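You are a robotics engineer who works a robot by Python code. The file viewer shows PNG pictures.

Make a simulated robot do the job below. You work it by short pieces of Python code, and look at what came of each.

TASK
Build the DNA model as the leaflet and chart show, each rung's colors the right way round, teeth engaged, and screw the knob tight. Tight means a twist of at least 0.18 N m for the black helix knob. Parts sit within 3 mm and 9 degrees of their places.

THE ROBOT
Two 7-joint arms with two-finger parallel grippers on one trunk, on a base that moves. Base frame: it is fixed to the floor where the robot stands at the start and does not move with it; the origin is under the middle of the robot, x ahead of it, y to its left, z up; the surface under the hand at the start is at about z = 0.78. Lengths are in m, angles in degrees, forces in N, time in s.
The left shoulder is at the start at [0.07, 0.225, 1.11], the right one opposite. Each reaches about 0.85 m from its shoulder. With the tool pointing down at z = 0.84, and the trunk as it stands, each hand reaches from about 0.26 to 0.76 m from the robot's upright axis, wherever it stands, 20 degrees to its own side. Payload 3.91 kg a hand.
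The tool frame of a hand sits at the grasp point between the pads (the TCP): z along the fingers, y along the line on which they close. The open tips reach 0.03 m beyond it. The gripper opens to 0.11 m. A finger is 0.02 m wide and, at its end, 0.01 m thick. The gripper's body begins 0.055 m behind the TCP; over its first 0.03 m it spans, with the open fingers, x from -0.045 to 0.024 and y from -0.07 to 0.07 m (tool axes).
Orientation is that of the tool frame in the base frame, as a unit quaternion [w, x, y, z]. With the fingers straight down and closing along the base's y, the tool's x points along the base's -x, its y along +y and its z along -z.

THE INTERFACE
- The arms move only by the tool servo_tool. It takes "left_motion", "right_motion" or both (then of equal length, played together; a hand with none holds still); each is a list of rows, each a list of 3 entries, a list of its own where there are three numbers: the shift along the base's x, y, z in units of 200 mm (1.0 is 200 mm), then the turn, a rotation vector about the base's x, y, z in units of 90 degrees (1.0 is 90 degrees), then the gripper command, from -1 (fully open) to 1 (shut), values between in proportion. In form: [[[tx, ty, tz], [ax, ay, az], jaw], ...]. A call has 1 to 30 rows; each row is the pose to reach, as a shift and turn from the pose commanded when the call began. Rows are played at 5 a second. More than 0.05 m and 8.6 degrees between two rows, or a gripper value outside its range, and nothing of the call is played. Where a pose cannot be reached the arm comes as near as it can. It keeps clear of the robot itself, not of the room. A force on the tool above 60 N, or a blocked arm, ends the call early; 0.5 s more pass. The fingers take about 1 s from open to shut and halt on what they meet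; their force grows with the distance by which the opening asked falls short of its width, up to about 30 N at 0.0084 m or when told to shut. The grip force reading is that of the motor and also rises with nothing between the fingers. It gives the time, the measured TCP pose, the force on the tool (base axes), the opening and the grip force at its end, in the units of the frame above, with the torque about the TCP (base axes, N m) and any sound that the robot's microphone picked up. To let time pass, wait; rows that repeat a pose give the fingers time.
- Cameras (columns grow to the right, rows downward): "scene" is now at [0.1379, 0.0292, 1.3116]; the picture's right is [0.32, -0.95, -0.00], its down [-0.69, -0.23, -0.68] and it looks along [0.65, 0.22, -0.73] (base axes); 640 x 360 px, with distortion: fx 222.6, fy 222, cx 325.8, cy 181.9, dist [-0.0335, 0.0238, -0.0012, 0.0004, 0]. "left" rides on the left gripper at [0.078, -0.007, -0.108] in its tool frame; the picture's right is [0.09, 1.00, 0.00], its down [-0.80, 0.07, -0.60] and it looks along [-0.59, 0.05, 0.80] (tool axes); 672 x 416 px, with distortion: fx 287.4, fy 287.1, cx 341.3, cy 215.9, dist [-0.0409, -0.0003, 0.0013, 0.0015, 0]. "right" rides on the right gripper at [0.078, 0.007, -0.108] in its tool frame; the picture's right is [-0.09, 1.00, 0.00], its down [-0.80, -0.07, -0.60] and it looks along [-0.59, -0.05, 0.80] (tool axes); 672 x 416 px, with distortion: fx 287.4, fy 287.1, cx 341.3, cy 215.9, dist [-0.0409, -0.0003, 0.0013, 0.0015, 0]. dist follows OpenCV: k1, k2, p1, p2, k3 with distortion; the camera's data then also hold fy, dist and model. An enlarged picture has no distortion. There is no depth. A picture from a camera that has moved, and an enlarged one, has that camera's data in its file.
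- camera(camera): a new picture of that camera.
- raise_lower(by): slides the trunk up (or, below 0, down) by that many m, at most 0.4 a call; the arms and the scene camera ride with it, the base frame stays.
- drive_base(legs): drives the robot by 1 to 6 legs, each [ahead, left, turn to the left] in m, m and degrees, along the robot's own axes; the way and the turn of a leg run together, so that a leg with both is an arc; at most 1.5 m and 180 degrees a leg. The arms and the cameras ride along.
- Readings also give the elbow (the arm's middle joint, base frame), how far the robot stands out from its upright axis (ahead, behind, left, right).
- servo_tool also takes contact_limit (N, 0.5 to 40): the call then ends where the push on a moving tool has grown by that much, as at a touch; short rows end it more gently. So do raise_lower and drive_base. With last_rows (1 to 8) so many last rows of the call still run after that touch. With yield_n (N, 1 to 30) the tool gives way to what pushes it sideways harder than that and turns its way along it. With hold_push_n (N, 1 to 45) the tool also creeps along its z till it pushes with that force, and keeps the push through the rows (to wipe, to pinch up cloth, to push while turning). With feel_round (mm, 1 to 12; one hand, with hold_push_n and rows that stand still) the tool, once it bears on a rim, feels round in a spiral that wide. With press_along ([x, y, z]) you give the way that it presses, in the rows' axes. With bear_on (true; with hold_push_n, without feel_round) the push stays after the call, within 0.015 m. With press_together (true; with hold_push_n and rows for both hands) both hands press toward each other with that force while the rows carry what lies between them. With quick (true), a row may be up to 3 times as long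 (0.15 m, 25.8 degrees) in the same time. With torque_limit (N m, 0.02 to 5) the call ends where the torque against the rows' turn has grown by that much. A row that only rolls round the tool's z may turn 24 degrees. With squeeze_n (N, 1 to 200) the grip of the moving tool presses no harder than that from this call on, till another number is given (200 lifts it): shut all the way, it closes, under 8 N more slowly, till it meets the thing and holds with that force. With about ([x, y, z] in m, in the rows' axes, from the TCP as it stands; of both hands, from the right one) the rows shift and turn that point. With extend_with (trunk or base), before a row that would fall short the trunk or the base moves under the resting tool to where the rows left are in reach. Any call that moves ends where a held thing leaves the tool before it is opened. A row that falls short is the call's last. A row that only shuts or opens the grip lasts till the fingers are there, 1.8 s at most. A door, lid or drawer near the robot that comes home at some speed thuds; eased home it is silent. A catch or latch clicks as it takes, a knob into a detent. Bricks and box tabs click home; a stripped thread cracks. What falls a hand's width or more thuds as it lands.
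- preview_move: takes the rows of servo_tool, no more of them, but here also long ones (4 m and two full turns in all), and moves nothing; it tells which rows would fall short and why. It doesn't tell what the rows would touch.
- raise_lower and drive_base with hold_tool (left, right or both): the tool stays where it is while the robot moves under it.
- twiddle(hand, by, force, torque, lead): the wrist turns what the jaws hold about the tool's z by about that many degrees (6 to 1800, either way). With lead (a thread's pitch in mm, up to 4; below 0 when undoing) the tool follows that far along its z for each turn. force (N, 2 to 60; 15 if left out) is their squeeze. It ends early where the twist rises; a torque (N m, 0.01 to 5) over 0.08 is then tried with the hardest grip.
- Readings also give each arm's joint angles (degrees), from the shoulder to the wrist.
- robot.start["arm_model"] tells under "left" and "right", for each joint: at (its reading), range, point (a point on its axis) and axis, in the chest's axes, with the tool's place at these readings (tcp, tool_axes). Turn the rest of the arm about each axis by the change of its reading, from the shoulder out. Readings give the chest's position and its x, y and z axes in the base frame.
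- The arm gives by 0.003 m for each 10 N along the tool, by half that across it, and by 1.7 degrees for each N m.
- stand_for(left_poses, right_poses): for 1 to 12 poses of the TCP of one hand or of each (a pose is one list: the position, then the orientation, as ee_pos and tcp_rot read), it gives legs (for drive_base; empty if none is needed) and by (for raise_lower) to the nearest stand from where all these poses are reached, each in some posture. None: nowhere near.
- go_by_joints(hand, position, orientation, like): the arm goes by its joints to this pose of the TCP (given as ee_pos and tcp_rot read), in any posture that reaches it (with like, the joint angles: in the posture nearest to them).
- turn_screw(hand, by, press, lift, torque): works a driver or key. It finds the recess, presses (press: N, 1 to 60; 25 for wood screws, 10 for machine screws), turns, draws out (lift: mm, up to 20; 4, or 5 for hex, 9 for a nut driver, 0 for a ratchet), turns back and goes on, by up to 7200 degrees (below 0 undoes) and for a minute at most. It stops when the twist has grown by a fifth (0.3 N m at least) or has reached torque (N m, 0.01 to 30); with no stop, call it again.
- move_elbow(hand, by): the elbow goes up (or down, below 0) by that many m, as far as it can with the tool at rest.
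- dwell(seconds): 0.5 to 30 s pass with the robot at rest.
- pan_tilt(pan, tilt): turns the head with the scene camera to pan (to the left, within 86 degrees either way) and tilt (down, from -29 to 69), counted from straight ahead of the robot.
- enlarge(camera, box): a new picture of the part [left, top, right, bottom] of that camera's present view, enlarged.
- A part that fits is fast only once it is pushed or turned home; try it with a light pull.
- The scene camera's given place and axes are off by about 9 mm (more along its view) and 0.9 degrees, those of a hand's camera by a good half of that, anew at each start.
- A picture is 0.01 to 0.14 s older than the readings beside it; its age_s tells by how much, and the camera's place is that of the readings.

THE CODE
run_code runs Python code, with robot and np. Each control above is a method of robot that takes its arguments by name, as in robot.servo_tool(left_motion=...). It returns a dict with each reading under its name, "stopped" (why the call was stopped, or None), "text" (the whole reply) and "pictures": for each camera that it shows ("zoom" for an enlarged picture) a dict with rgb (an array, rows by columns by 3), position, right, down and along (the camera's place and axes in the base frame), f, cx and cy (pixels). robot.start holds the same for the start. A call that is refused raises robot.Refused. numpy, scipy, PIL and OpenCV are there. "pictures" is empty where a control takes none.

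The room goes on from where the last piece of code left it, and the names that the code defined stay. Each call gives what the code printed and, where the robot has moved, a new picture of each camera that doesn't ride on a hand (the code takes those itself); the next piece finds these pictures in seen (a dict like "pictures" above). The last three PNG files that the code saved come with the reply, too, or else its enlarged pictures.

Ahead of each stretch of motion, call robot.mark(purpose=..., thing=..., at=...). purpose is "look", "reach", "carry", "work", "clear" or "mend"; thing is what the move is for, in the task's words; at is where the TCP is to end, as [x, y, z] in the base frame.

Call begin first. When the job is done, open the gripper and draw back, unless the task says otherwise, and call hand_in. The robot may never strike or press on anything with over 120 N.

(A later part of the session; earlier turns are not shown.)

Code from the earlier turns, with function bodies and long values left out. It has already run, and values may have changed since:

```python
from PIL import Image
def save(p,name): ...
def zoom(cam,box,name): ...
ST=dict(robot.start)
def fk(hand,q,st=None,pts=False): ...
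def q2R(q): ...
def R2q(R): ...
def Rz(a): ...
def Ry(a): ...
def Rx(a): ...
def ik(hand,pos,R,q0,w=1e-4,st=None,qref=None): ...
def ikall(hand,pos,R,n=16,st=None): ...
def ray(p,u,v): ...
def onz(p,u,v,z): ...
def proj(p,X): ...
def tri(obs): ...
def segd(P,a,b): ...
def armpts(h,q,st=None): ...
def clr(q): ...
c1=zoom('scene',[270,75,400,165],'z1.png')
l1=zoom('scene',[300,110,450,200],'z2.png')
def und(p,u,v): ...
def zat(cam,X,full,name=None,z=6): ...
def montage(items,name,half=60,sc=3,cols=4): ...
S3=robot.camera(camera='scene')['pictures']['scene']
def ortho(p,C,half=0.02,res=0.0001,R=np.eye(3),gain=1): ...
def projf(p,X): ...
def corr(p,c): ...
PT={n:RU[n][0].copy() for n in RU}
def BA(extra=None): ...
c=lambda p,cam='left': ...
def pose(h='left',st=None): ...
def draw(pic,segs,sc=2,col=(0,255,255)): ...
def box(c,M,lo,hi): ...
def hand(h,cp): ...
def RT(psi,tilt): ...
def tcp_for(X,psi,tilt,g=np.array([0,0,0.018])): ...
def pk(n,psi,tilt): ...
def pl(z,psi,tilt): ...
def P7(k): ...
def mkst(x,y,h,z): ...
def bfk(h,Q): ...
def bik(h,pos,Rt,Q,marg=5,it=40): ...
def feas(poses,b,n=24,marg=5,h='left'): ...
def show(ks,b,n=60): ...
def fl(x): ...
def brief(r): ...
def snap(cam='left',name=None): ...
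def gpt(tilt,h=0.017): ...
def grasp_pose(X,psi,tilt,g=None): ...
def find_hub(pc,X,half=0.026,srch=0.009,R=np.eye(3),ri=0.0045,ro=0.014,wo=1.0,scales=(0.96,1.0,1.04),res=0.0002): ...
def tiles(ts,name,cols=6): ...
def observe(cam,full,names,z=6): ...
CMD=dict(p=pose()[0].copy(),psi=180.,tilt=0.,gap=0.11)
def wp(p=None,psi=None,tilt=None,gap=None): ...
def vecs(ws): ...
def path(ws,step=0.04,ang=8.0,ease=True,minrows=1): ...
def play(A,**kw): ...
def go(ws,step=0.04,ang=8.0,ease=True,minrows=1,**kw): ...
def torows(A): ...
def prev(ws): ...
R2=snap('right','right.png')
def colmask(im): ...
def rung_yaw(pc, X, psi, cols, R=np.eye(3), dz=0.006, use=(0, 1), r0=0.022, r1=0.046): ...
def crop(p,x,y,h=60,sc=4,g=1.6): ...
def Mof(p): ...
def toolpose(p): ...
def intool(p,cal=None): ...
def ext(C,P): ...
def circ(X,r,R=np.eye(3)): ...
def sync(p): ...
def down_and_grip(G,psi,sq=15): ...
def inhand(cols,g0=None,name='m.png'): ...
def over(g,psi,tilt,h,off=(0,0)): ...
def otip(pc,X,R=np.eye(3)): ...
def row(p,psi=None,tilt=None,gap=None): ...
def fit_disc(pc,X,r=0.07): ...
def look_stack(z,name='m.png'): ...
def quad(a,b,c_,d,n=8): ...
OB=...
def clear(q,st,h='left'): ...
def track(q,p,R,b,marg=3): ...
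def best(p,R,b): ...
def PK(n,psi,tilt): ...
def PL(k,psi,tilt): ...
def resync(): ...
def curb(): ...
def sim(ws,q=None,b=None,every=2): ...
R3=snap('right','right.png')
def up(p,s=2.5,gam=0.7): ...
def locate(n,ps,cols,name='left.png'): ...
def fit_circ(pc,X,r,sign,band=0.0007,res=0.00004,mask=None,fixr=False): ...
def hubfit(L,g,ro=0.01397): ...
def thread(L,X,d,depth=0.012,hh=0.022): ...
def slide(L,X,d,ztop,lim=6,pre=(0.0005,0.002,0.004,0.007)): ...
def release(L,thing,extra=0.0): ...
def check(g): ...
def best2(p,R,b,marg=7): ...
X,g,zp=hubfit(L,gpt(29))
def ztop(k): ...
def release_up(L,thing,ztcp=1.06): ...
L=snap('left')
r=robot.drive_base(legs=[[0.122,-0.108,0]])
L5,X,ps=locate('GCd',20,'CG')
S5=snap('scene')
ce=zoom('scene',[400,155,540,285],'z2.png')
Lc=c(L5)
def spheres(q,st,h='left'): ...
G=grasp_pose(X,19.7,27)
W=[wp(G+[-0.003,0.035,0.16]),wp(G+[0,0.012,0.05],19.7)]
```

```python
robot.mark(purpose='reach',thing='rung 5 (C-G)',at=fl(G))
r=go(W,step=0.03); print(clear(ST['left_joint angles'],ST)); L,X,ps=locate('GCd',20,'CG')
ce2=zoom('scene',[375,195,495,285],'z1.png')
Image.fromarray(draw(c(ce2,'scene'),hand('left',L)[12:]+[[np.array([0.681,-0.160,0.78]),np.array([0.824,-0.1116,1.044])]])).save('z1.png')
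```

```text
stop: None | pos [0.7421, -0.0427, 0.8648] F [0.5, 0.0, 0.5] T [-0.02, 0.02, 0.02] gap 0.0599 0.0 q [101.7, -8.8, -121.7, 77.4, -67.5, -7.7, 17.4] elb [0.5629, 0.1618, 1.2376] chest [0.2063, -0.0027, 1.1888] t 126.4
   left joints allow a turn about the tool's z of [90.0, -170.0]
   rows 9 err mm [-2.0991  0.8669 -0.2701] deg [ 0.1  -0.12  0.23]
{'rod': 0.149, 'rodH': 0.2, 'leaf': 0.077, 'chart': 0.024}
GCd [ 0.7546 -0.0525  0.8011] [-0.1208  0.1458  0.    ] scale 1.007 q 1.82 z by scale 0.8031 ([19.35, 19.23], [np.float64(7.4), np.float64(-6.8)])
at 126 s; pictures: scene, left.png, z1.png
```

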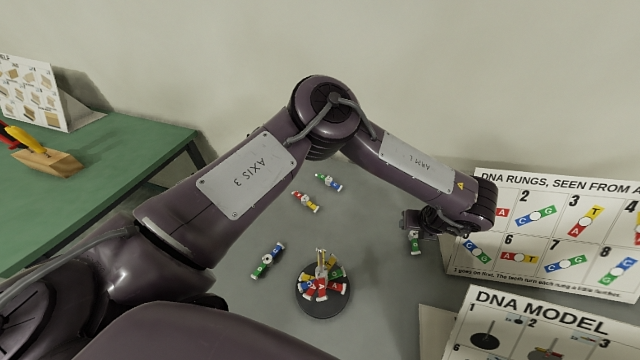

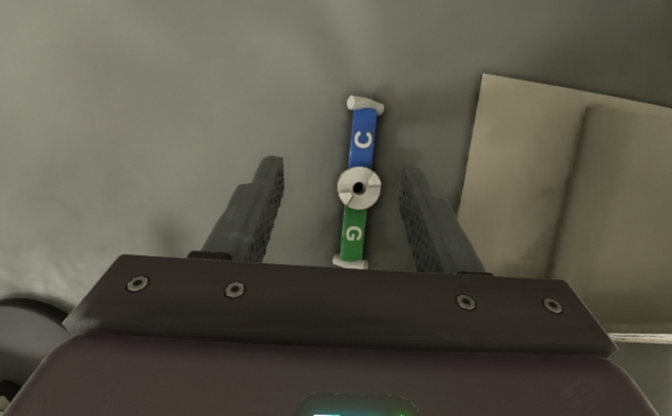

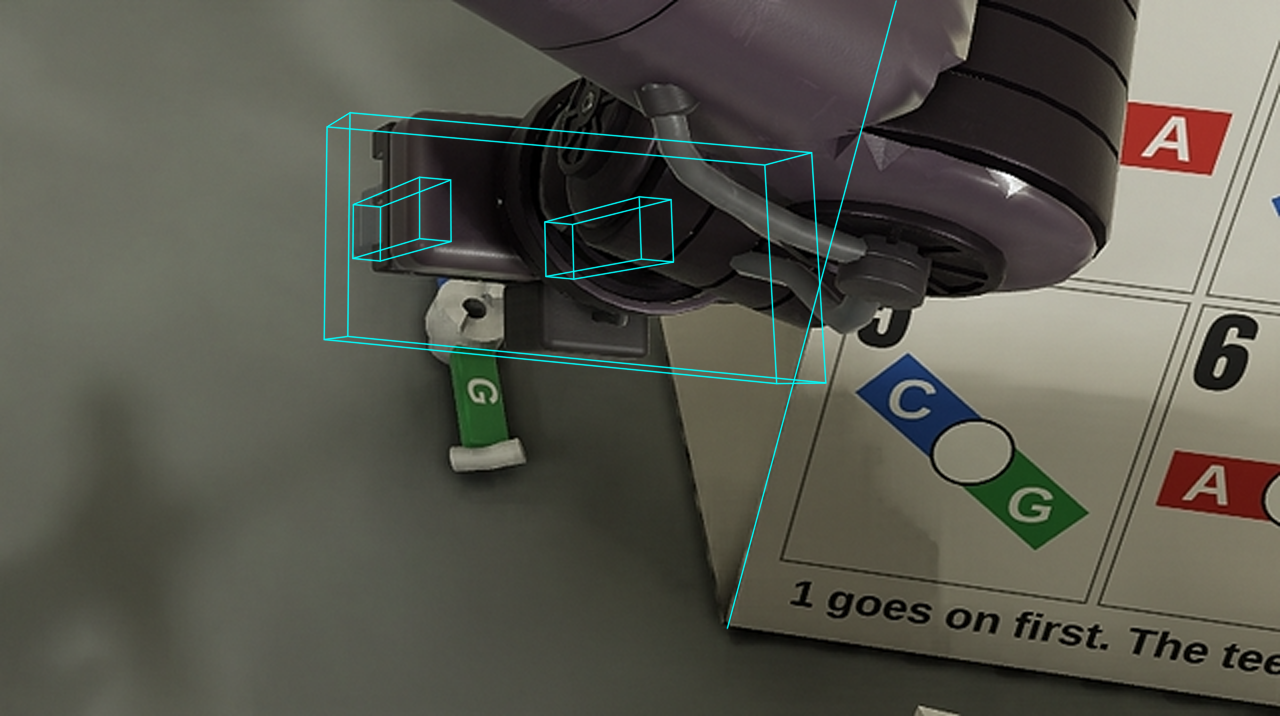

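```python
def grip(L,X,ps,cols,thing):
    global g
    sync(L); X=X.copy(); X[2]=0.8011; G=grasp_pose(X,ps,CMD['tilt'])
    robot.mark(purpose='reach',thing=thing,at=fl(G))
    r=down_and_grip(G,ps,28)
    L,g,y=inhand(cols,name='z1.png'); X,g,zp=hubfit(L,gpt(CMD['tilt'])); sync(L)
    return 0.025<r['left_finger_gap']<0.029 and np.linalg.norm(g-gpt(CMD['tilt']))<0.004
ok=grip(L,X,ps,'CG','rung 5 (C-G)')
psi=65; tl=27
O=over(g,psi,tl,0.005)
W=[wp(CMD['p']+[0,0.012,0.05]),wp([0.71,0.02,1.0],32),wp(O+[0.085,-0.03,0.024],58),wp(O+[0.014,-0.005,0.009],psi),wp(O)]
robot.mark(purpose='carry',thing='rung 5 (C-G)',at=fl(PL(5,psi,tl)[0]))
if ok and prev(W+[wp(PL(5,psi,tl)[0])]):
    r=go(W); L,X,d=check(g)
```

```text
stop: None | pos [0.7442, -0.0567, 0.8163] F [-0.4, 0.8, 0.9] T [0.02, -0.01, -0.03] gap 0.0271 30.8 q [92.3, -11.0, -121.0, 69.1, -66.5, -13.8, 12.7] elb [0.5625, 0.1507, 1.1923] chest [0.2063, -0.0027, 1.1891] t 128.6
   left joints allow a turn about the tool's z of [80.0, -340.0]
   rows 6 err mm [-0.7403 -0.8373  0.9299] deg [-0.16 -0.14  0.21]
hub [ 0.7541 -0.0532  0.8029] scale 0.9907 by scale [ 0.754  -0.0533  0.8016] in tool [ 0.0011 -0.0001  0.018 ] yaw ([np.float64(19.29), np.float64(19.19)], [np.float64(7.3), np.float64(-6.8)]) tool psi 19.45 tcp [ 0.7453 -0.0564  0.8171]
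hub [ 0.754  -0.0533  0.8014] ri 4.45 125 ro 13.82 90 io [-0. -0.  0.] g [ 0.001  -0.0001  0.0182]
15 every row is in reach
stop: None | pos [0.4945, 0.1214, 1.0532] F [0.9, 0.2, 0.6] T [0.01, 0.02, 0.0] gap 0.0271 30.2 q [151.8, 11.4, -109.4, 139.6, -70.9, 38.7, 89.0] elb [0.4186, 0.2659, 1.4508] chest [0.2046, -0.001, 1.1904] t 131.9
   left joints allow a turn about the tool's z of [260.0, -80.0]
   rows 14 err mm [-0.1246  0.6129 -0.5981] deg [-0.01  0.   -0.2 ]
hub [0.498  0.1296 1.0356] ri 4.52 104 ro 13.97 80 io [ 0.01 -0.01  0.  ] g [ 0.0009 -0.0001  0.0182]
hub minus tip mm [-0.3605  0.4568 24.6027] | rod offset in hole [-0.18 -0.24] score 104.0
at 132 s; pictures: scene, z1.png, m.png
```

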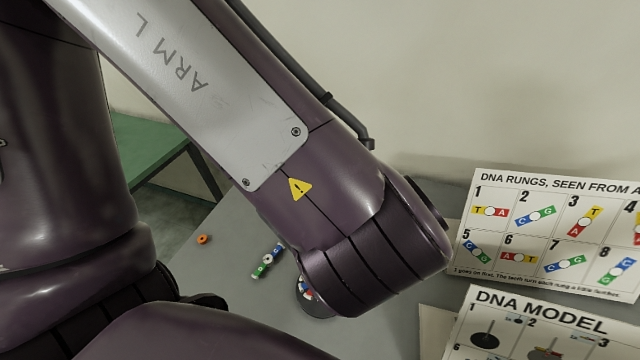

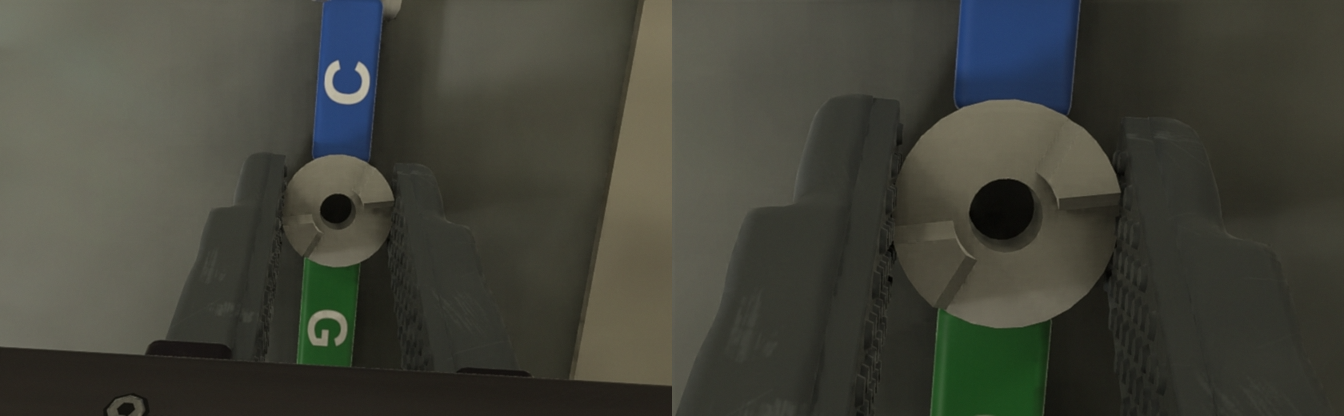

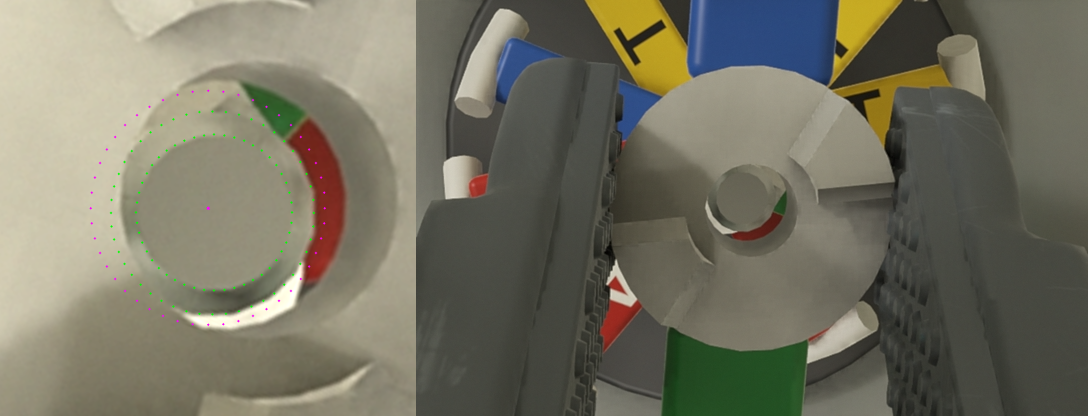

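```python
def slide(L,X,d,zt,lim=6,lift=False,hh=0.022):
    sync(L); P=CMD['p'].copy(); d=np.r_[d,0]*1e-3; D=X[2]-zt; sh=X[2]-(1.018-0.022+hh)
    zs=[-0.0005,0] if lift else [0.0007]
    while zs[-1]<D+0.003:
        z=zs[-1]
        if z<sh-0.002: s=min(0.004,max(sh-0.002-z,0.0015))
        elif z<sh+0.002: s=0.002
        elif z<D-0.005: s=min(0.02,max(D-0.005-z,0.002))
        elif z<D-0.001: s=0.002
        else: s=0.001
        zs.append(z+s)
    return play(np.array([row(P+d-[0,0,z]) for z in zs]),contact_limit=lim)
r=slide(L,X,d+[-0.15,0],ztop(5))
L,a,b=look_stack(0.92)
```

```text
stop: None | pos [0.4937, 0.121, 0.9377] F [0.2, 0.0, 2.3] T [-0.01, -0.01, 0.0] gap 0.0271 30.3 q [134.6, -1.8, -121.2, 137.7, -64.4, 17.2, 100.4] elb [0.4944, 0.1993, 1.3892] chest [0.205, -0.0019, 1.1898] t 138.2
   left joints allow a turn about the tool's z of [220.0, -70.0]
   rows 18 err mm [-0.2463 -0.0526  2.1054] deg [0.17 0.19 0.28]
tool [0.4944 0.1216 0.9395] hub by tool [0.4981 0.13   0.9237]
at 138 s; pictures: scene, m.png
```

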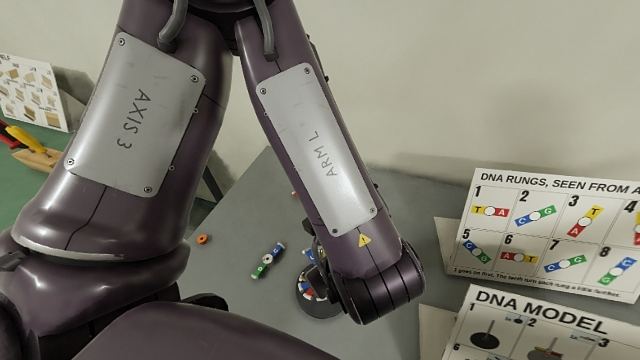

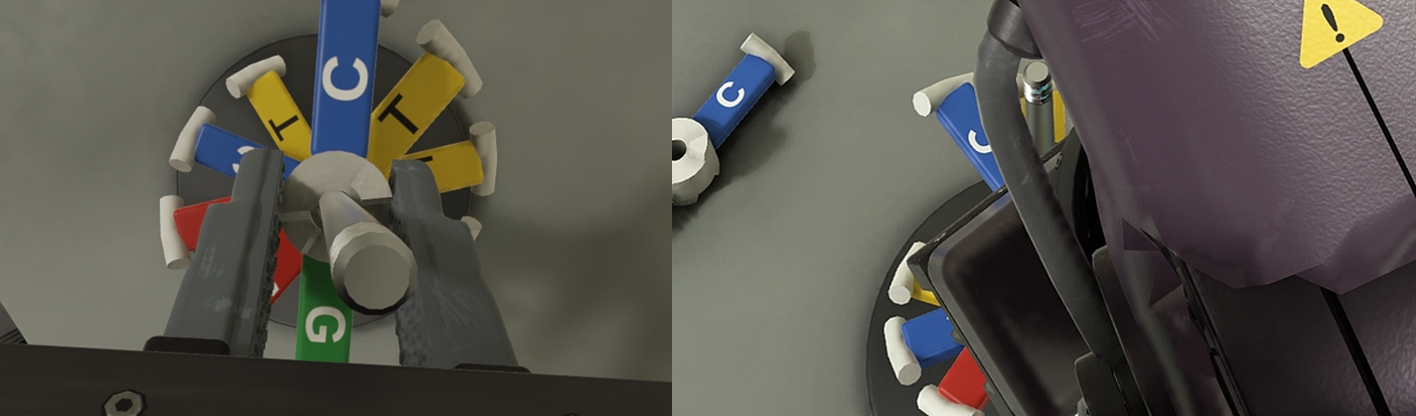

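```python
r=release_up(L,'rung 5 (C-G)',1.055)
L=snap('left'); zat('left',PT['tip'],c(L),'z2.png',z=2.2)
G=grasp_pose(PT['ATc'],75,27)
W=[wp([0.55,0.165,1.06]),wp([0.68,0.275,0.98],72),wp(G+[0,0,0.05],75,27)]
robot.mark(purpose='reach',thing='rung 6 (A-T)',at=fl(G))
if prev(W+[wp(G),wp(G+[0,0,0.1]),wp([0.6,0.2,1.06],90),wp(PL(0,101,27)[0],101),wp(PL(6,101,27)[0])]):
    r=go(W); print(clear(ST['left_joint angles'],ST)); L,X,ps=locate('ATc',75,'AT')
    S=snap('scene'); zat('scene',PT['boss']+[0,0,0.08],c(S,'scene'),'z1.png',z=4)
```

```text
stop: None | pos [0.4943, 0.1201, 1.0516] F [-0.6, 0.7, 0.5] T [0.02, 0.0, 0.02] gap 0.0599 0.0 q [151.6, 11.4, -109.4, 139.4, -71.2, 39.0, 89.1] elb [0.4195, 0.2687, 1.4456] chest [0.2047, -0.0014, 1.1896] t 140.2
   left joints allow a turn about the tool's z of [260.0, -80.0]
   rows 6 err mm [-0.056  -1.5342 -3.4   ] deg [0.08 0.17 0.1 ]
26 every row is in reach
stop: None | pos [0.7254, 0.3059, 0.862] F [0.1, -0.1, 0.8] T [0.01, -0.06, -0.03] gap 0.0599 0.1 q [109.5, 29.2, -137.1, 92.7, -71.5, -3.9, 44.7] elb [0.5288, 0.3574, 1.2629] chest [0.206, -0.0023, 1.1875] t 143.1
   left joints allow a turn about the tool's z of [220.0, -130.0]
   rows 12 err mm [-0.5559  0.0496 -3.3385] deg [ 0.23  0.09 -0.09]
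{'rod': 0.174, 'rodH': 0.182, 'leaf': 0.305, 'chart': 0.286}
ATc [0.7286 0.3149 0.8011] [-0.0204 -0.7799  0.    ] scale 1.001 q 1.77 z by scale 0.8019 ([73.64, 74.2], [np.float64(7.8), np.float64(-7.5)])
at 143 s; pictures: scene, z2.png, left.png, z1.png
```

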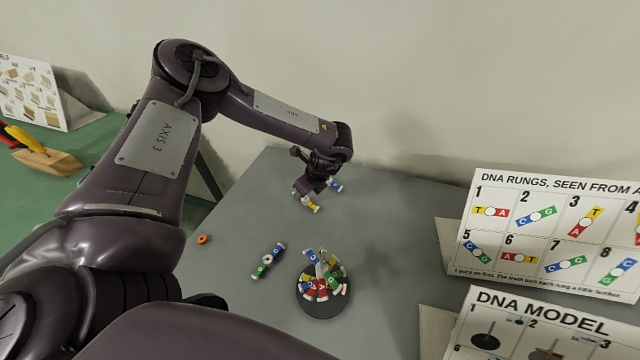

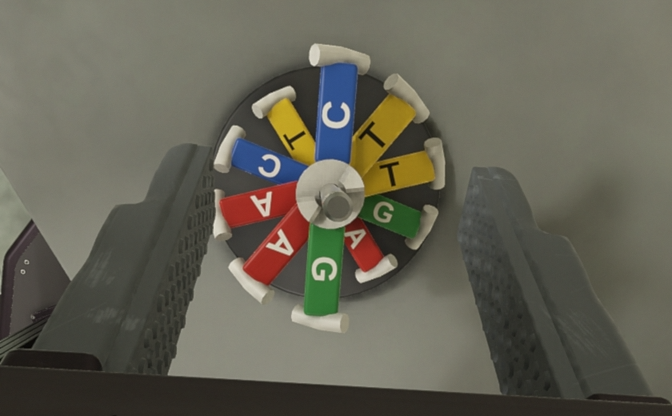

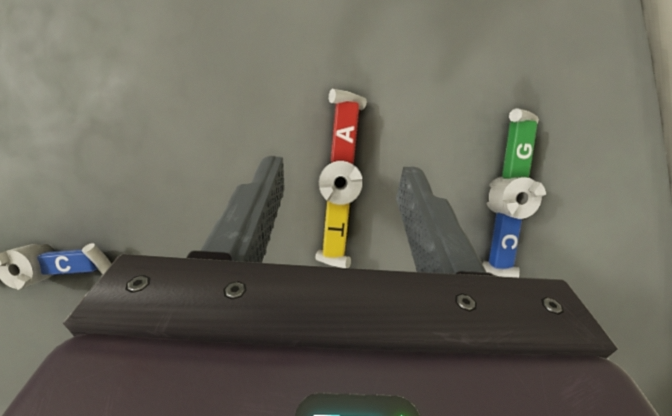

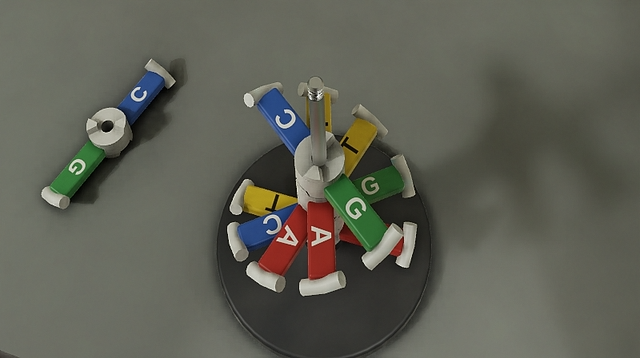

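```python
ok=grip(L,X,ps,'AT','rung 6 (A-T)')
psi=101; tl=27; PT['tip'][:2]=[0.4982,0.1293]
O=over(g,psi,tl,0.0055)
W=[wp(CMD['p']+[0,0,0.05]),wp([0.67,0.25,1.0],84),wp(O+[0.075,0.06,0.022],96),wp(O+[0.012,0.01,0.009],psi),wp(O)]
robot.mark(purpose='carry',thing='rung 6 (A-T)',at=fl(PL(6,psi,tl)[0]))
if ok and prev(W+[wp(PL(6,psi,tl)[0])]):
    r=go(W); L,X,d=check(g)
```

```text
stop: None | pos [0.7246, 0.3047, 0.8158] F [0.4, -0.4, 0.1] T [-0.04, 0.0, -0.01] gap 0.0269 29.8 q [99.3, 30.6, -131.3, 87.7, -71.6, -11.0, 41.5] elb [0.5387, 0.3665, 1.2193] chest [0.206, -0.0022, 1.1877] t 145.1
   left joints allow a turn about the tool's z of [220.0, -130.0]
   rows 5 err mm [-1.1501 -0.422   0.4299] deg [0.19 0.22 0.1 ]
hub [0.7285 0.3164 0.8024] scale 1.0039 by scale [0.7285 0.3164 0.803 ] in tool [ 0.0034 -0.0001  0.0172] yaw ([np.float64(73.38), np.float64(73.92)], [np.float64(7.9), np.float64(-7.1)]) tool psi 73.85 tcp [0.7256 0.3059 0.8166]
hub [0.7285 0.3163 0.8024] ri 4.49 125 ro 13.97 92 io [ 0.01 -0.01  0.  ] g [ 0.0031 -0.0001  0.0176]
14 every row is in reach
stop: None | pos [0.5, 0.1188, 1.0514] F [0.1, 0.0, -0.7] T [0.02, -0.02, 0.02] gap 0.0269 30.1 q [147.7, 8.9, -117.0, 128.5, -72.3, 49.8, 111.0] elb [0.4391, 0.2556, 1.4353] chest [0.2051, -0.0021, 1.19] t 148.2
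   left joints allow a turn about the tool's z of [290.0, -60.0]
   rows 13 err mm [-0.3355  0.0867 -1.4052] deg [ 0.45  0.09 -0.05]
hub [0.499  0.1274 1.0379] ri 4.52 99 ro 13.97 89 io [0.01 0.   0.  ] g [ 0.003  -0.0001  0.0176]
hub minus tip mm [ 0.7908 -1.8722 26.8865] | rod offset in hole [-0.24  0.72] score 93.3
at 148 s; pictures: scene, z1.png, m.png
```

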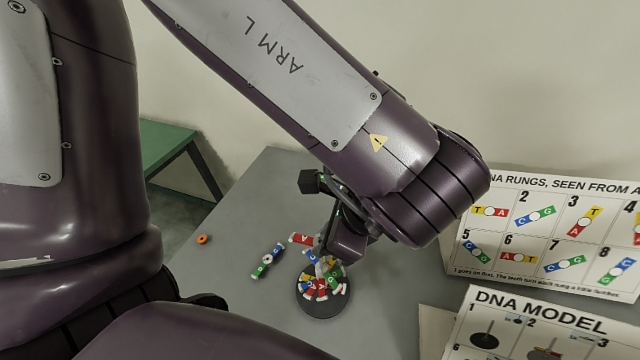

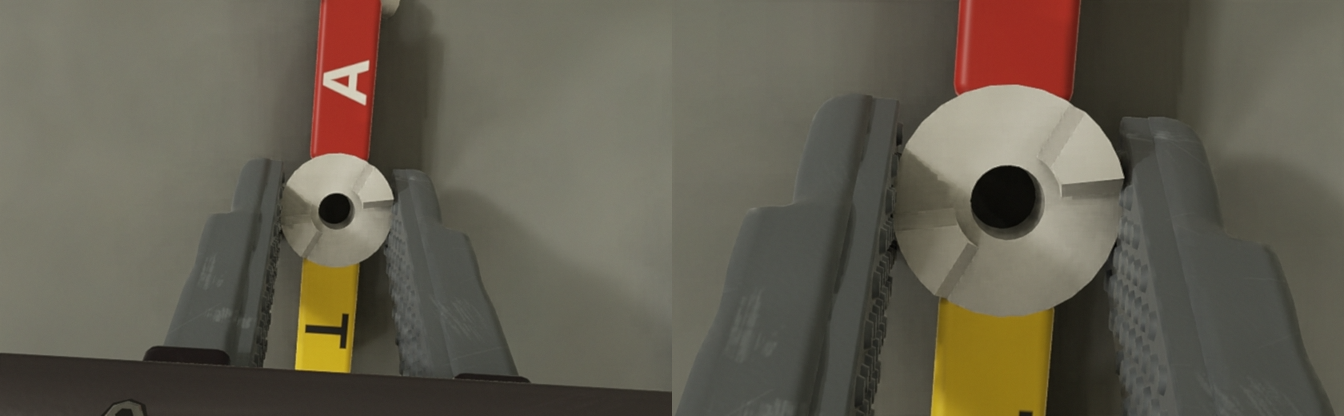

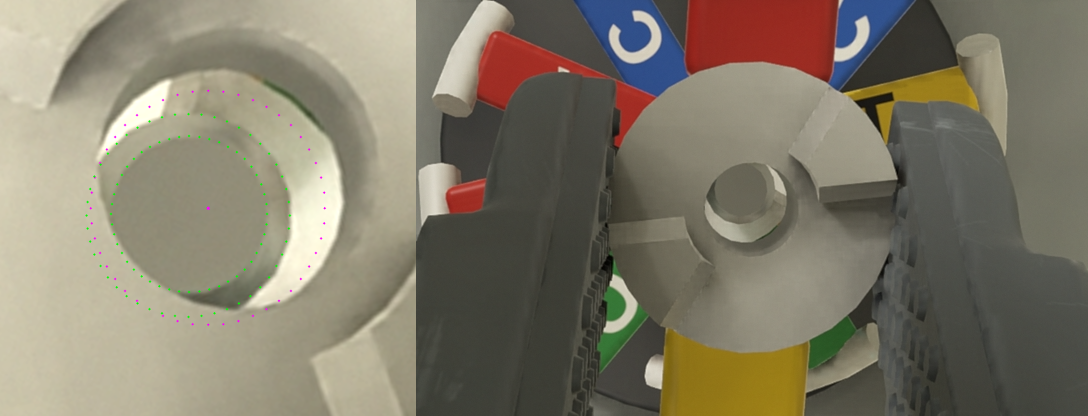

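```python
r=slide(L,X,d*1.1,ztop(6))
L,a,b=look_stack(0.94)
```

```text
stop: stopped in row 18 (left hand): the force on the tool changed by as much as was asked; the commanded pose now lies on the row's line, as far along as the tool got | pos [0.4993, 0.1179, 0.9583] F [-1.6, 1.3, 2.0] T [-0.01, 0.05, 0.0] gap 0.0269 29.6 q [134.0, 3.2, -123.4, 128.0, -65.9, 34.7, 119.5] elb [0.5004, 0.2237, 1.389] chest [0.2052, -0.0018, 1.1894] t 154.2
   left joints allow a turn about the tool's z of [250.0, -50.0]
   stopped in row 18 (left hand) the force on the tool changed by as much as was asked; the commanded pose now lies on the row's line, as far along as the tool got
   rows 18 err mm [-1.5479  0.2204  2.238 ] deg [ 0.35  0.17 -0.12]
tool [0.5012 0.1187 0.9588] hub by tool [0.499  0.1293 0.9446]
at 154 s; pictures: scene, m.png
```

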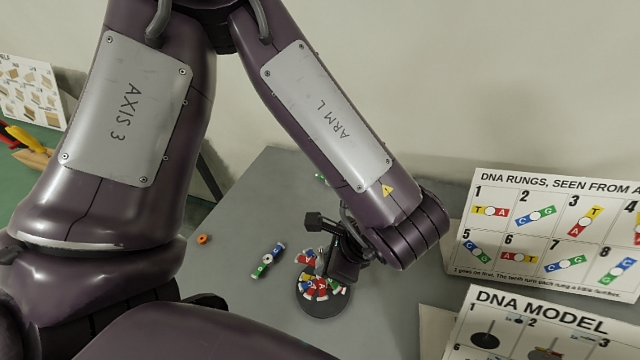

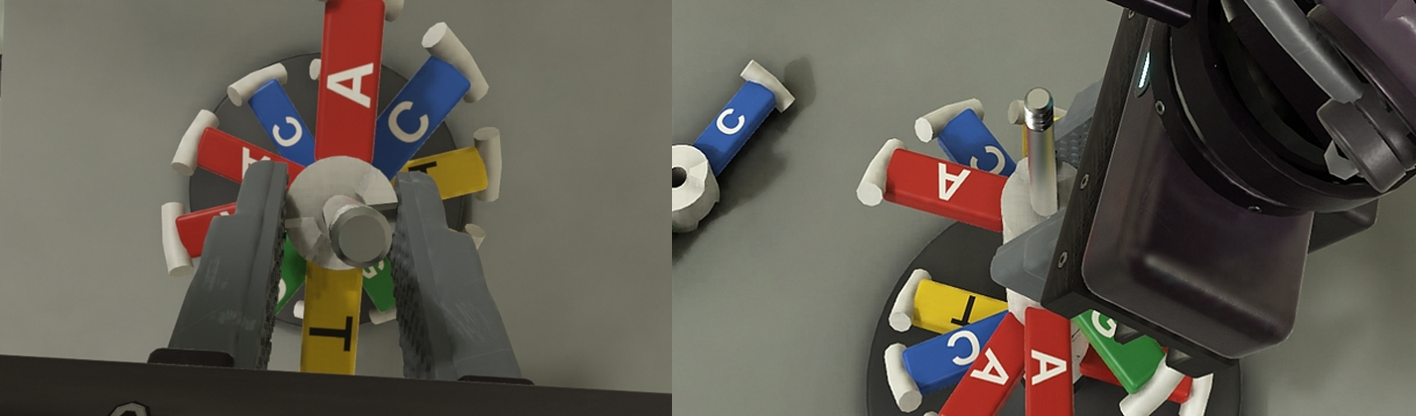

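```python
r=release_up(L,'rung 6 (A-T)',1.055)
L=snap('left'); zat('left',PT['tip'],c(L),'z2.png',z=2.2); LB=L
G=grasp_pose(PT['GCb'],76,27)
W=[wp([0.56,0.15,1.06],97),wp([0.78,0.25,0.98],80),wp(G+[0,0,0.05],76,27)]
robot.mark(purpose='reach',thing='rung 7 (C-G)',at=fl(G))
if prev(W+[wp(G)]):
    r=go(W); print(clear(ST['left_joint angles'],ST)); L,X,ps=locate('GCb',76,'GC')
save(LB,'z1.png')
KN=np.array([1.006,-0.263,0.801])
wn=np.array([0.3763,0.0523,0]); wn/=np.linalg.norm(wn); w0=np.array([1.0307,-0.033,0])@wn
def clear2(q,st,h):
    cl=clear(q,st,h); A_,H=spheres(q,st,h); p,R=fk(h,q,st); S_=np.vstack([A_,H,[np.r_[p+R@[0.085,0,-0.12],0.025]]])
    cl['wall']=round(float((w0-S_[:,:3]@wn-S_[:,3]).min()),3); return cl
for h,b,opts in [('left',(0.30,-0.05,-20,1.2),[(-55,45),(-70,45),(-40,45),(-60,30)]),('left',(0.36,-0.12,0,1.2),[(-55,45),(-70,45),(-60,30)]),('left',(0.28,-0.05,-30,1.2),[(-55,45),(-70,30),(-80,15),(188,0)]),('right',(0.40,0,0,1.27),[(188,0),(98,0),(-82,0)]),('right',(0.42,0,8,1.35),[(188,0),(98,0)])]:
    for ps_,tl_ in opts:
        Q,ok_=feas([(grasp_pose(KN,ps_,tl_),RT(ps_,tl_))],b,n=40,marg=5,h=h); qs=Q[0][ok_[0]]
        if not len(qs): print(h,b,ps_,tl_,None); continue
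        cls=[clear2(x,mkst(*b),h) for x in qs[:10]]; sc_=[min(x['rod'],x['chart'],x['leaf']) for x in cls]; i=int(np.argmax(sc_))
        print(h,b,ps_,tl_,qs[i].round(0),cls[i],'worst',min(sc_))
```

```text
stop: None | pos [0.5007, 0.1183, 1.0544] F [-0.7, -0.3, 0.1] T [-0.05, 0.0, 0.0] gap 0.0599 0.1 q [149.3, 8.6, -117.7, 128.4, -71.3, 51.0, 110.5] elb [0.4313, 0.2533, 1.4443] chest [0.2051, -0.002, 1.1895] t 156.1
   left joints allow a turn about the tool's z of [290.0, -60.0]
   rows 5 err mm [-0.517  -0.3975 -0.6   ] deg [ 0.24  0.22 -0.03]
13 every row is in reach
stop: None | pos [0.8434, 0.2719, 0.865] F [-0.2, -0.4, -0.4] T [0.02, -0.02, 0.01] gap 0.0599 0.1 q [99.5, 8.8, -139.8, 53.2, -69.9, 12.3, 31.4] elb [0.5707, 0.259, 1.2233] chest [0.2057, -0.0019, 1.1891] t 159.3
   left joints allow a turn about the tool's z of [200.0, -150.0]
   rows 14 err mm [-1.8872 -0.518  -0.3608] deg [ 0.37 -0.04  0.04]
{'rod': 0.163, 'rodH': 0.27, 'leaf': 0.315, 'chart': 0.217}
GCb [0.8483 0.2816 0.8011] [ 0.4998 -0.6896  0.    ] scale 0.998 q 1.89 z by scale 0.8014 ([74.42, 75.1], [np.float64(6.9), np.float64(-7.0)])
left (0.3, -0.05, -20, 1.2) -55 45 [  41.    3.  -18.   48.  -33.  -36. -165.] {'rod': 0.024, 'rodH': 0.511, 'leaf': 0.148, 'chart': 0.046, 'wall': 0.013} worst 0.002
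left (0.3, -0.05, -20, 1.2) -70 45 [  58.    7.  -41.   28.  -47.  -11. -157.] {'rod': 0.067, 'rodH': 0.506, 'leaf': 0.165, 'chart': 0.056, 'wall': -0.002} worst 0.016
left (0.3, -0.05, -20, 1.2) -40 45 [  35.   -2.  -19.   56.  -12.  -44. -167.] {'rod': 0.007, 'rodH': 0.515, 'leaf': 0.133, 'chart': 0.003, 'wall': 0.031} worst -0.03
left (0.3, -0.05, -20, 1.2) -60 30 [  58.   -2.  -19.   24.  -39.  -45. -167.] {'rod': 0.07, 'rodH': 0.531, 'leaf': 0.136, 'chart': 0.014, 'wall': -0.0} worst -0.036
left (0.36, -0.12, 0, 1.2) -55 45 [  49.   -1.  -51.   49.  -38.  -24. -144.] {'rod': 0.04, 'rodH': 0.511, 'leaf': 0.15, 'chart': 0.043, 'wall': 0.013} worst 0.014
left (0.36, -0.12, 0, 1.2) -70 45 [  56.   -8.  -39.   27.  -50.  -18. -167.] {'rod': 0.067, 'rodH': 0.506, 'leaf': 0.136, 'chart': 0.054, 'wall': -0.002} worst 0.03
left (0.36, -0.12, 0, 1.2) -60 30 [  56.  -15.  -29.   27.  -43.  -45. -167.] {'rod': 0.074, 'rodH': 0.531, 'leaf': 0.114, 'chart': 0.011, 'wall': -0.0} worst -0.011
left (0.28, -0.05, -30, 1.2) -55 45 [  34.   10.   -5.   57.  -35.  -40. -167.] {'rod': 0.023, 'rodH': 0.511, 'leaf': 0.131, 'chart': 0.045, 'wall': 0.013} worst -0.029
left (0.28, -0.05, -30, 1.2) -70 30 [  58.   11.  -17.   25.  -52.  -40. -167.] {'rod': 0.083, 'rodH': 0.527, 'leaf': 0.135, 'chart': 0.022, 'wall': -0.007} worst -0.043
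left (0.28, -0.05, -30, 1.2) -80 15 None
left (0.28, -0.05, -30, 1.2) 188 0 None
right (0.4, 0, 0, 1.27) 188 0 [  82.   18. -130.   43.  -54.   23.  118.] {'rod': 0.369, 'rodH': 0.576, 'leaf': 0.138, 'chart': 0.037, 'wall': 0.011} worst -0.047
right (0.4, 0, 0, 1.27) 98 0 [  80.   19. -122.   41.  -59.   19. -158.] {'rod': 0.369, 'rodH': 0.577, 'leaf': 0.133, 'chart': 0.037, 'wall': -0.012} worst -0.048
right (0.4, 0, 0, 1.27) -82 0 [  82.   18. -127.   43.  -55.   22.   26.] {'rod': 0.369, 'rodH': 0.576, 'leaf': 0.136, 'chart': 0.037, 'wall': -0.012} worst -0.048
right (0.42, 0, 8, 1.35) 188 0 [  75.   -4.  133.   48.   46.   15. -147.] {'rod': 0.395, 'rodH': 0.576, 'leaf': 0.214, 'chart': 0.06, 'wall': 0.011} worst -0.045
right (0.42, 0, 8, 1.35) 98 0 [ 78.  -1. 142.  51.  39.  20. -64.] {'rod': 0.4, 'rodH': 0.577, 'leaf': 0.219, 'chart': 0.056, 'wall': -0.012} worst -0.04
at 159 s; pictures: scene, z2.png, left.png, z1.png
```

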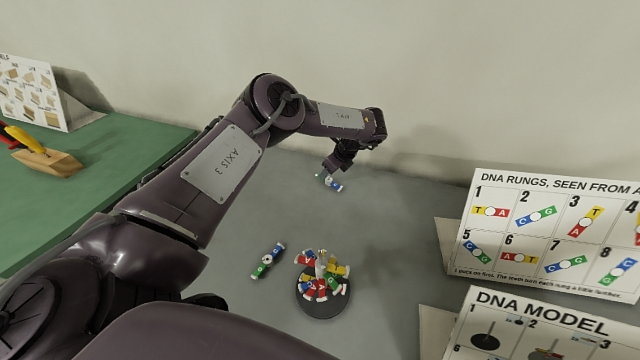

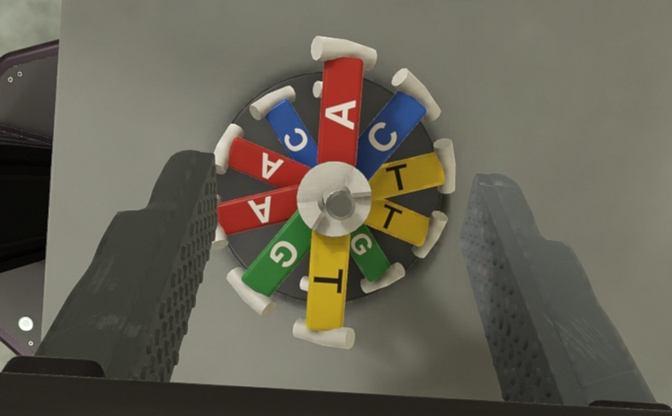

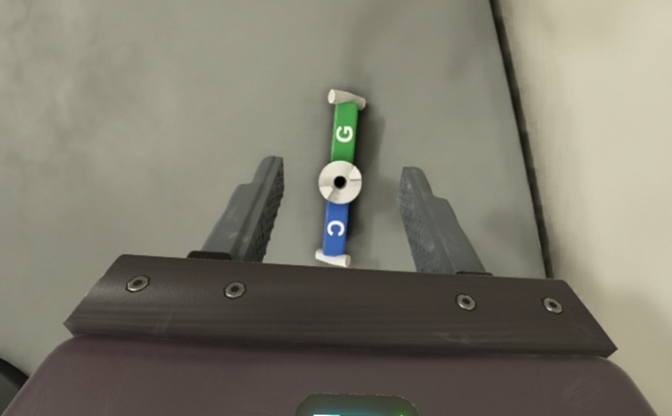

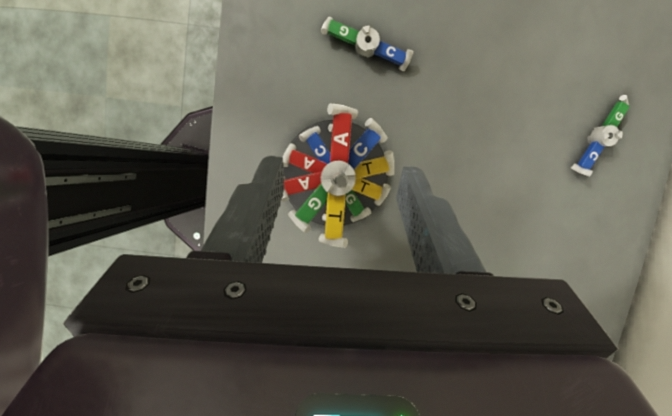

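```python
LW=L
ok=grip(L,X,ps,'GC','rung 7 (C-G)')
psi=-43; tl=27
robot.mark(purpose='carry',thing='rung 7 (C-G)',at=fl(PL(7,psi,tl)[0]))
W=[wp(CMD['p']+[0,0,0.05]),wp([0.77,0.19,1.0],25),wp([0.655,0.06,1.075],psi)]
if ok and prev(W):
    r=go(W)
    r=robot.drive_base(legs=[[-0.122,0.105,0]]); ST.update(r); brief(r); resync(); print(CMD, r['robot x, y, heading'])
    O=over(g,psi,tl,0.0055)
    W=[wp(O+[0.008,0.008,0.008],psi),wp(O)]
    if prev(W+[wp(PL(7,psi,tl)[0])]):
        r=go(W,step=0.03); L,X,d=check(g)
```

```text
stop: None | pos [0.8449, 0.2713, 0.8153] F [0.1, 0.4, 1.0] T [0.07, 0.01, -0.02] gap 0.0272 30.2 q [90.8, 8.5, -134.7, 45.6, -69.0, 6.3, 27.3] elb [0.5726, 0.257, 1.1781] chest [0.2053, -0.0019, 1.1887] t 161.6
   left joints allow a turn about the tool's z of [200.0, -170.0]
   rows 6 err mm [-0.6732 -0.4841 -0.0701] deg [-0.06 -0.13  0.17]
hub [0.8477 0.2808 0.8006] scale 0.9988 by scale [0.8477 0.2808 0.8004] in tool [ 0.0025 -0.0001  0.0175] yaw ([np.float64(75.31), np.float64(75.34)], [np.float64(7.1), np.float64(-6.9)]) tool psi 75.0 tcp [0.8451 0.2709 0.8148]
hub [0.8477 0.2807 0.8001] ri 4.48 118 ro 13.92 88 io [ 0.01 -0.01  0.  ] g [ 0.0023 -0.0001  0.0177]
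17 every row is in reach
stop: None | pos [0.6568, 0.0612, 1.0754] F [-0.1, 0.4, 0.9] T [0.0, 0.01, 0.0] gap 0.0272 30.0 q [134.7, 40.7, -114.5, 124.1, -55.1, 12.5, -44.8] elb [0.4477, 0.4082, 1.3518] chest [0.2056, -0.0016, 1.1886] t 166.3
   left joints allow a turn about the tool's z of [140.0, -220.0]
   rows 18 err mm [1.8 1.2 0.4] deg [ 0.25 -0.04  0.26]
stop: None | pos [0.5341, 0.1676, 1.0757] F [-0.9, 0.2, -0.2] T [-0.02, -0.02, -0.01] gap 0.0272 30.0 q [134.7, 40.8, -114.4, 124.0, -55.0, 12.6, -44.9] elb [0.3289, 0.5122, 1.3501] chest [0.084, 0.1051, 1.1894] t 168.3
{'p': array([0.5348, 0.1675, 1.076 ]), 'psi': np.float64(-42.79960227982849), 'tilt': np.float64(27.0), 'gap': np.float64(0.0)} [0.0815, 0.1104, -0.1]
4 every row is in reach
stop: None | pos [0.4906, 0.1347, 1.0532] F [-0.4, 0.5, -0.5] T [-0.02, -0.01, -0.01] gap 0.0272 30.2 q [132.5, 36.4, -111.2, 130.9, -54.6, 6.9, -34.4] elb [0.3455, 0.4956, 1.3554] chest [0.0849, 0.1038, 1.1887] t 169.5
   left joints allow a turn about the tool's z of [140.0, -210.0]
   rows 4 err mm [-0.1588 -1.4308 -0.0404] deg [ 0.14 -0.02  0.19]
hub [0.4984 0.1282 1.0385] ri 4.51 78 ro 13.96 86 io [ 0.01 -0.03  0.  ] g [ 0.0023 -0.0001  0.0178]
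hub minus tip mm [ 0.1729 -1.0814 27.4988] | rod offset in hole [-0.3  0.6] score 122.6
at 170 s; pictures: scene, z1.png, m.png
```

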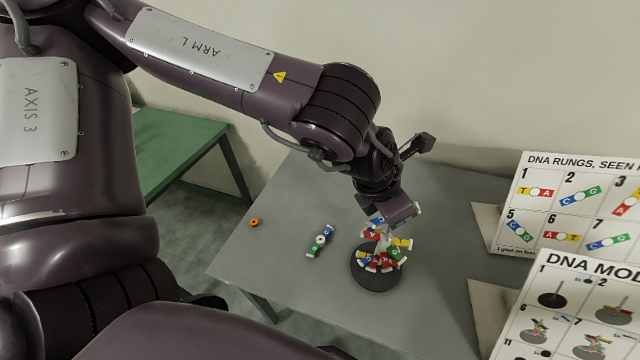

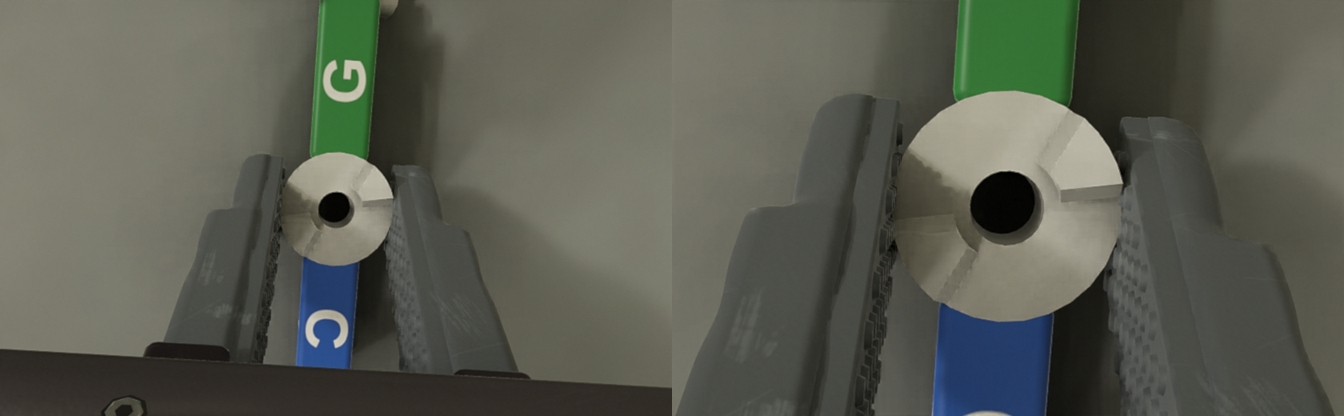

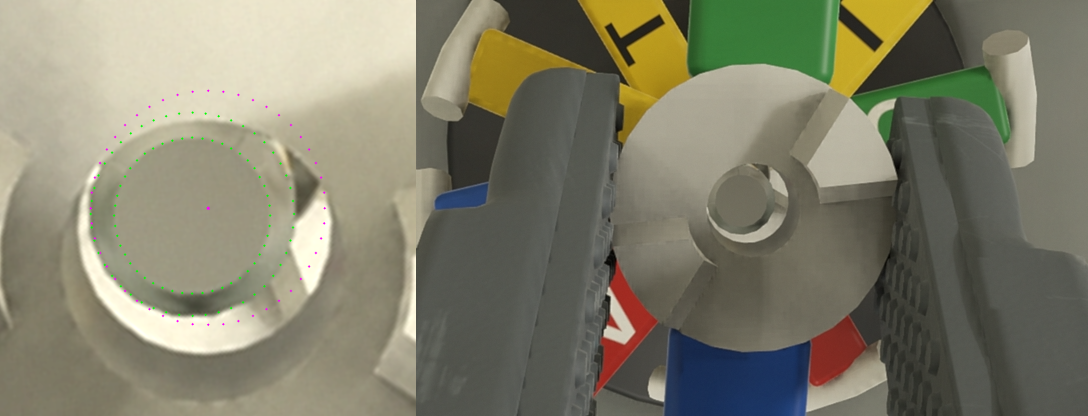

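```python
r=slide(L,X,d*1.1+[-0.15,0],ztop(7))
L,a,b=look_stack(0.96)
```

```text
stop: stopped in row 9 (left hand): the force on the tool changed by as much as was asked; the commanded pose now lies on the row's line, as far along as the tool got | pos [0.4897, 0.1366, 1.0315] F [0.2, 0.2, -0.6] T [-0.02, -0.04, 0.0] gap 0.0272 29.9 q [130.8, 35.8, -113.5, 131.6, -52.8, 3.4, -34.8] elb [0.3515, 0.4904, 1.3496] chest [0.0851, 0.1038, 1.1884] t 172.0
   left joints allow a turn about the tool's z of [140.0, -210.0]
   stopped in row 9 (left hand) the force on the tool changed by as much as was asked; the commanded pose now lies on the row's line, as far along as the tool got
   rows 17 err mm [-0.6739  0.8556 52.9292] deg [0.15 0.   0.23]
tool [0.4898 0.1378 1.0328] hub by tool [0.4973 0.131  1.0181]
at 172 s; pictures: scene, m.png
```

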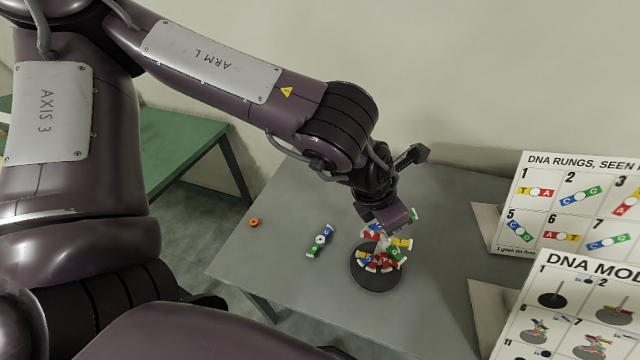

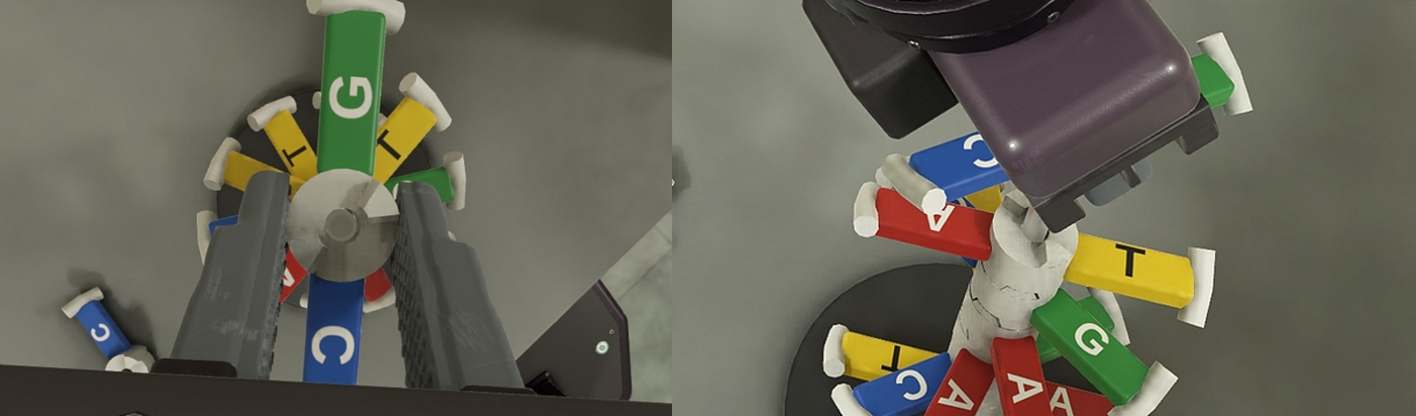

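```python
L,X,d=check(g)
if np.linalg.norm(d)<1.2:
    r=slide(L,X,d*1.25,ztop(7),lift=True)
    L,a,b=look_stack(0.96,'z1.png')
```

```text
hub [0.4973 0.131  1.0181] ri 4.5 85 ro 13.97 88 io [-0.   -0.01  0.  ] g [ 0.0023 -0.0001  0.0178]
hub minus tip mm [-0.9079  1.6841  7.0625] | rod offset in hole [-0.36  0.24] score 126.9
stop: stopped in row 5 (left hand): the force on the tool changed by as much as was asked; the commanded pose now lies on the row's line, as far along as the tool got | pos [0.4894, 0.1371, 1.0316] F [2.4, -0.9, -1.2] T [-0.04, -0.03, -0.02] gap 0.0272 29.9 q [130.7, 36.1, -113.4, 131.8, -52.9, 3.1, -34.9] elb [0.349, 0.491, 1.3477] chest [0.085, 0.1036, 1.1884] t 173.5
   left joints allow a turn about the tool's z of [140.0, -210.0]
   stopped in row 5 (left hand) the force on the tool changed by as much as was asked; the commanded pose now lies on the row's line, as far along as the tool got
   rows 13 err mm [ 0.0304 -1.0105 53.0354] deg [-0.13 -0.16  0.06]
tool [0.4903 0.1369 1.0329] hub by tool [0.4978 0.1301 1.0183]
at 174 s; pictures: scene, m.png, z1.png
```

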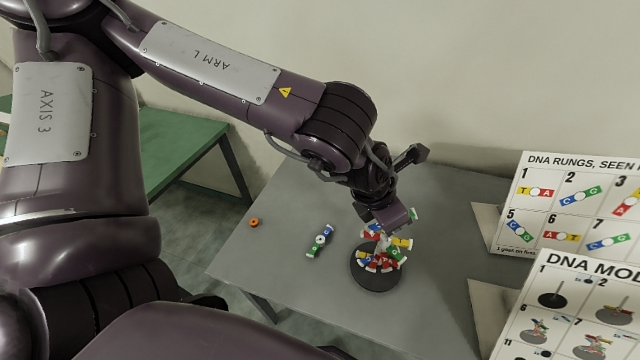

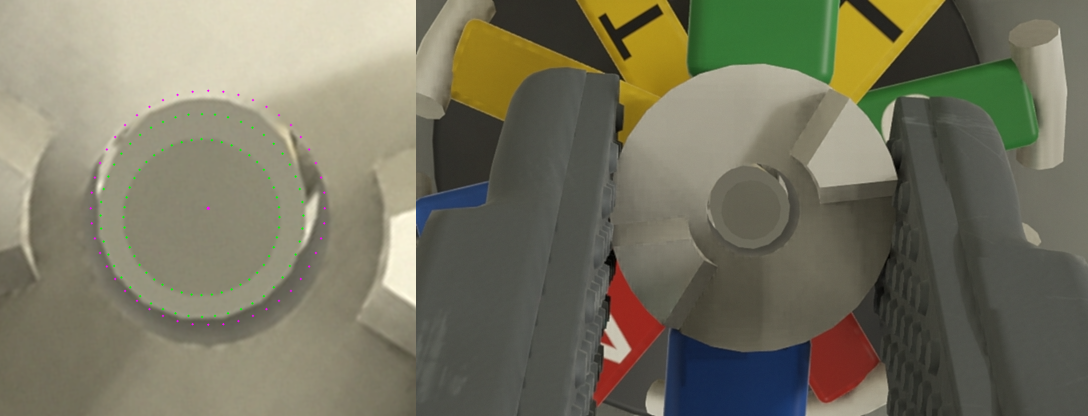

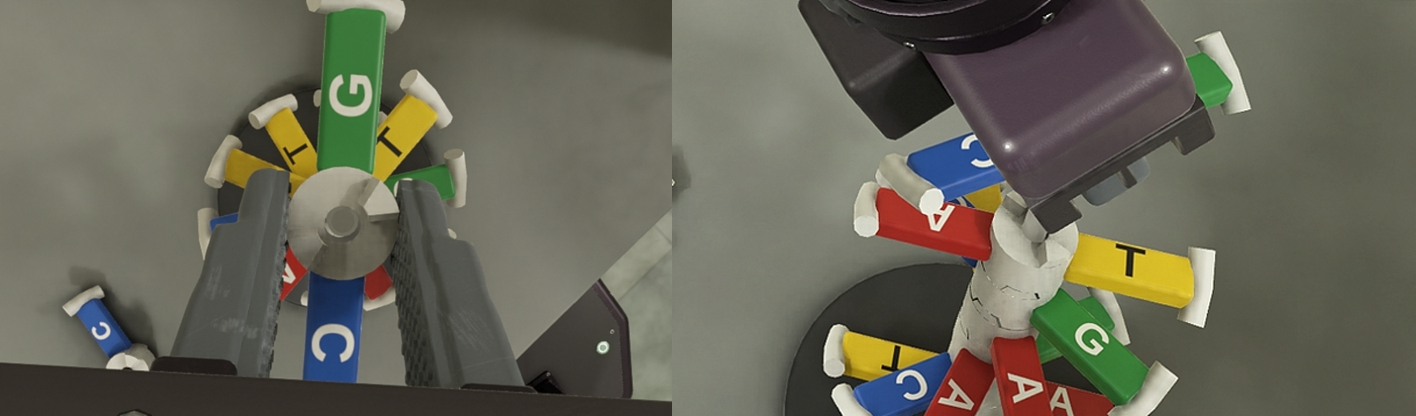

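```python
L,X,d=check(g); zat('left',X,c(L),'z1.png',z=14);
```

```text
hub [0.4978 0.1301 1.0182] ri 4.51 102 ro 13.96 84 io [ 0.01 -0.01  0.  ] g [ 0.0023 -0.0001  0.0178]
hub minus tip mm [-0.404   0.7946  7.1689] | rod offset in hole [ 0.06 -0.54] score 117.3
at 174 s; pictures: m.png, z1.png
```

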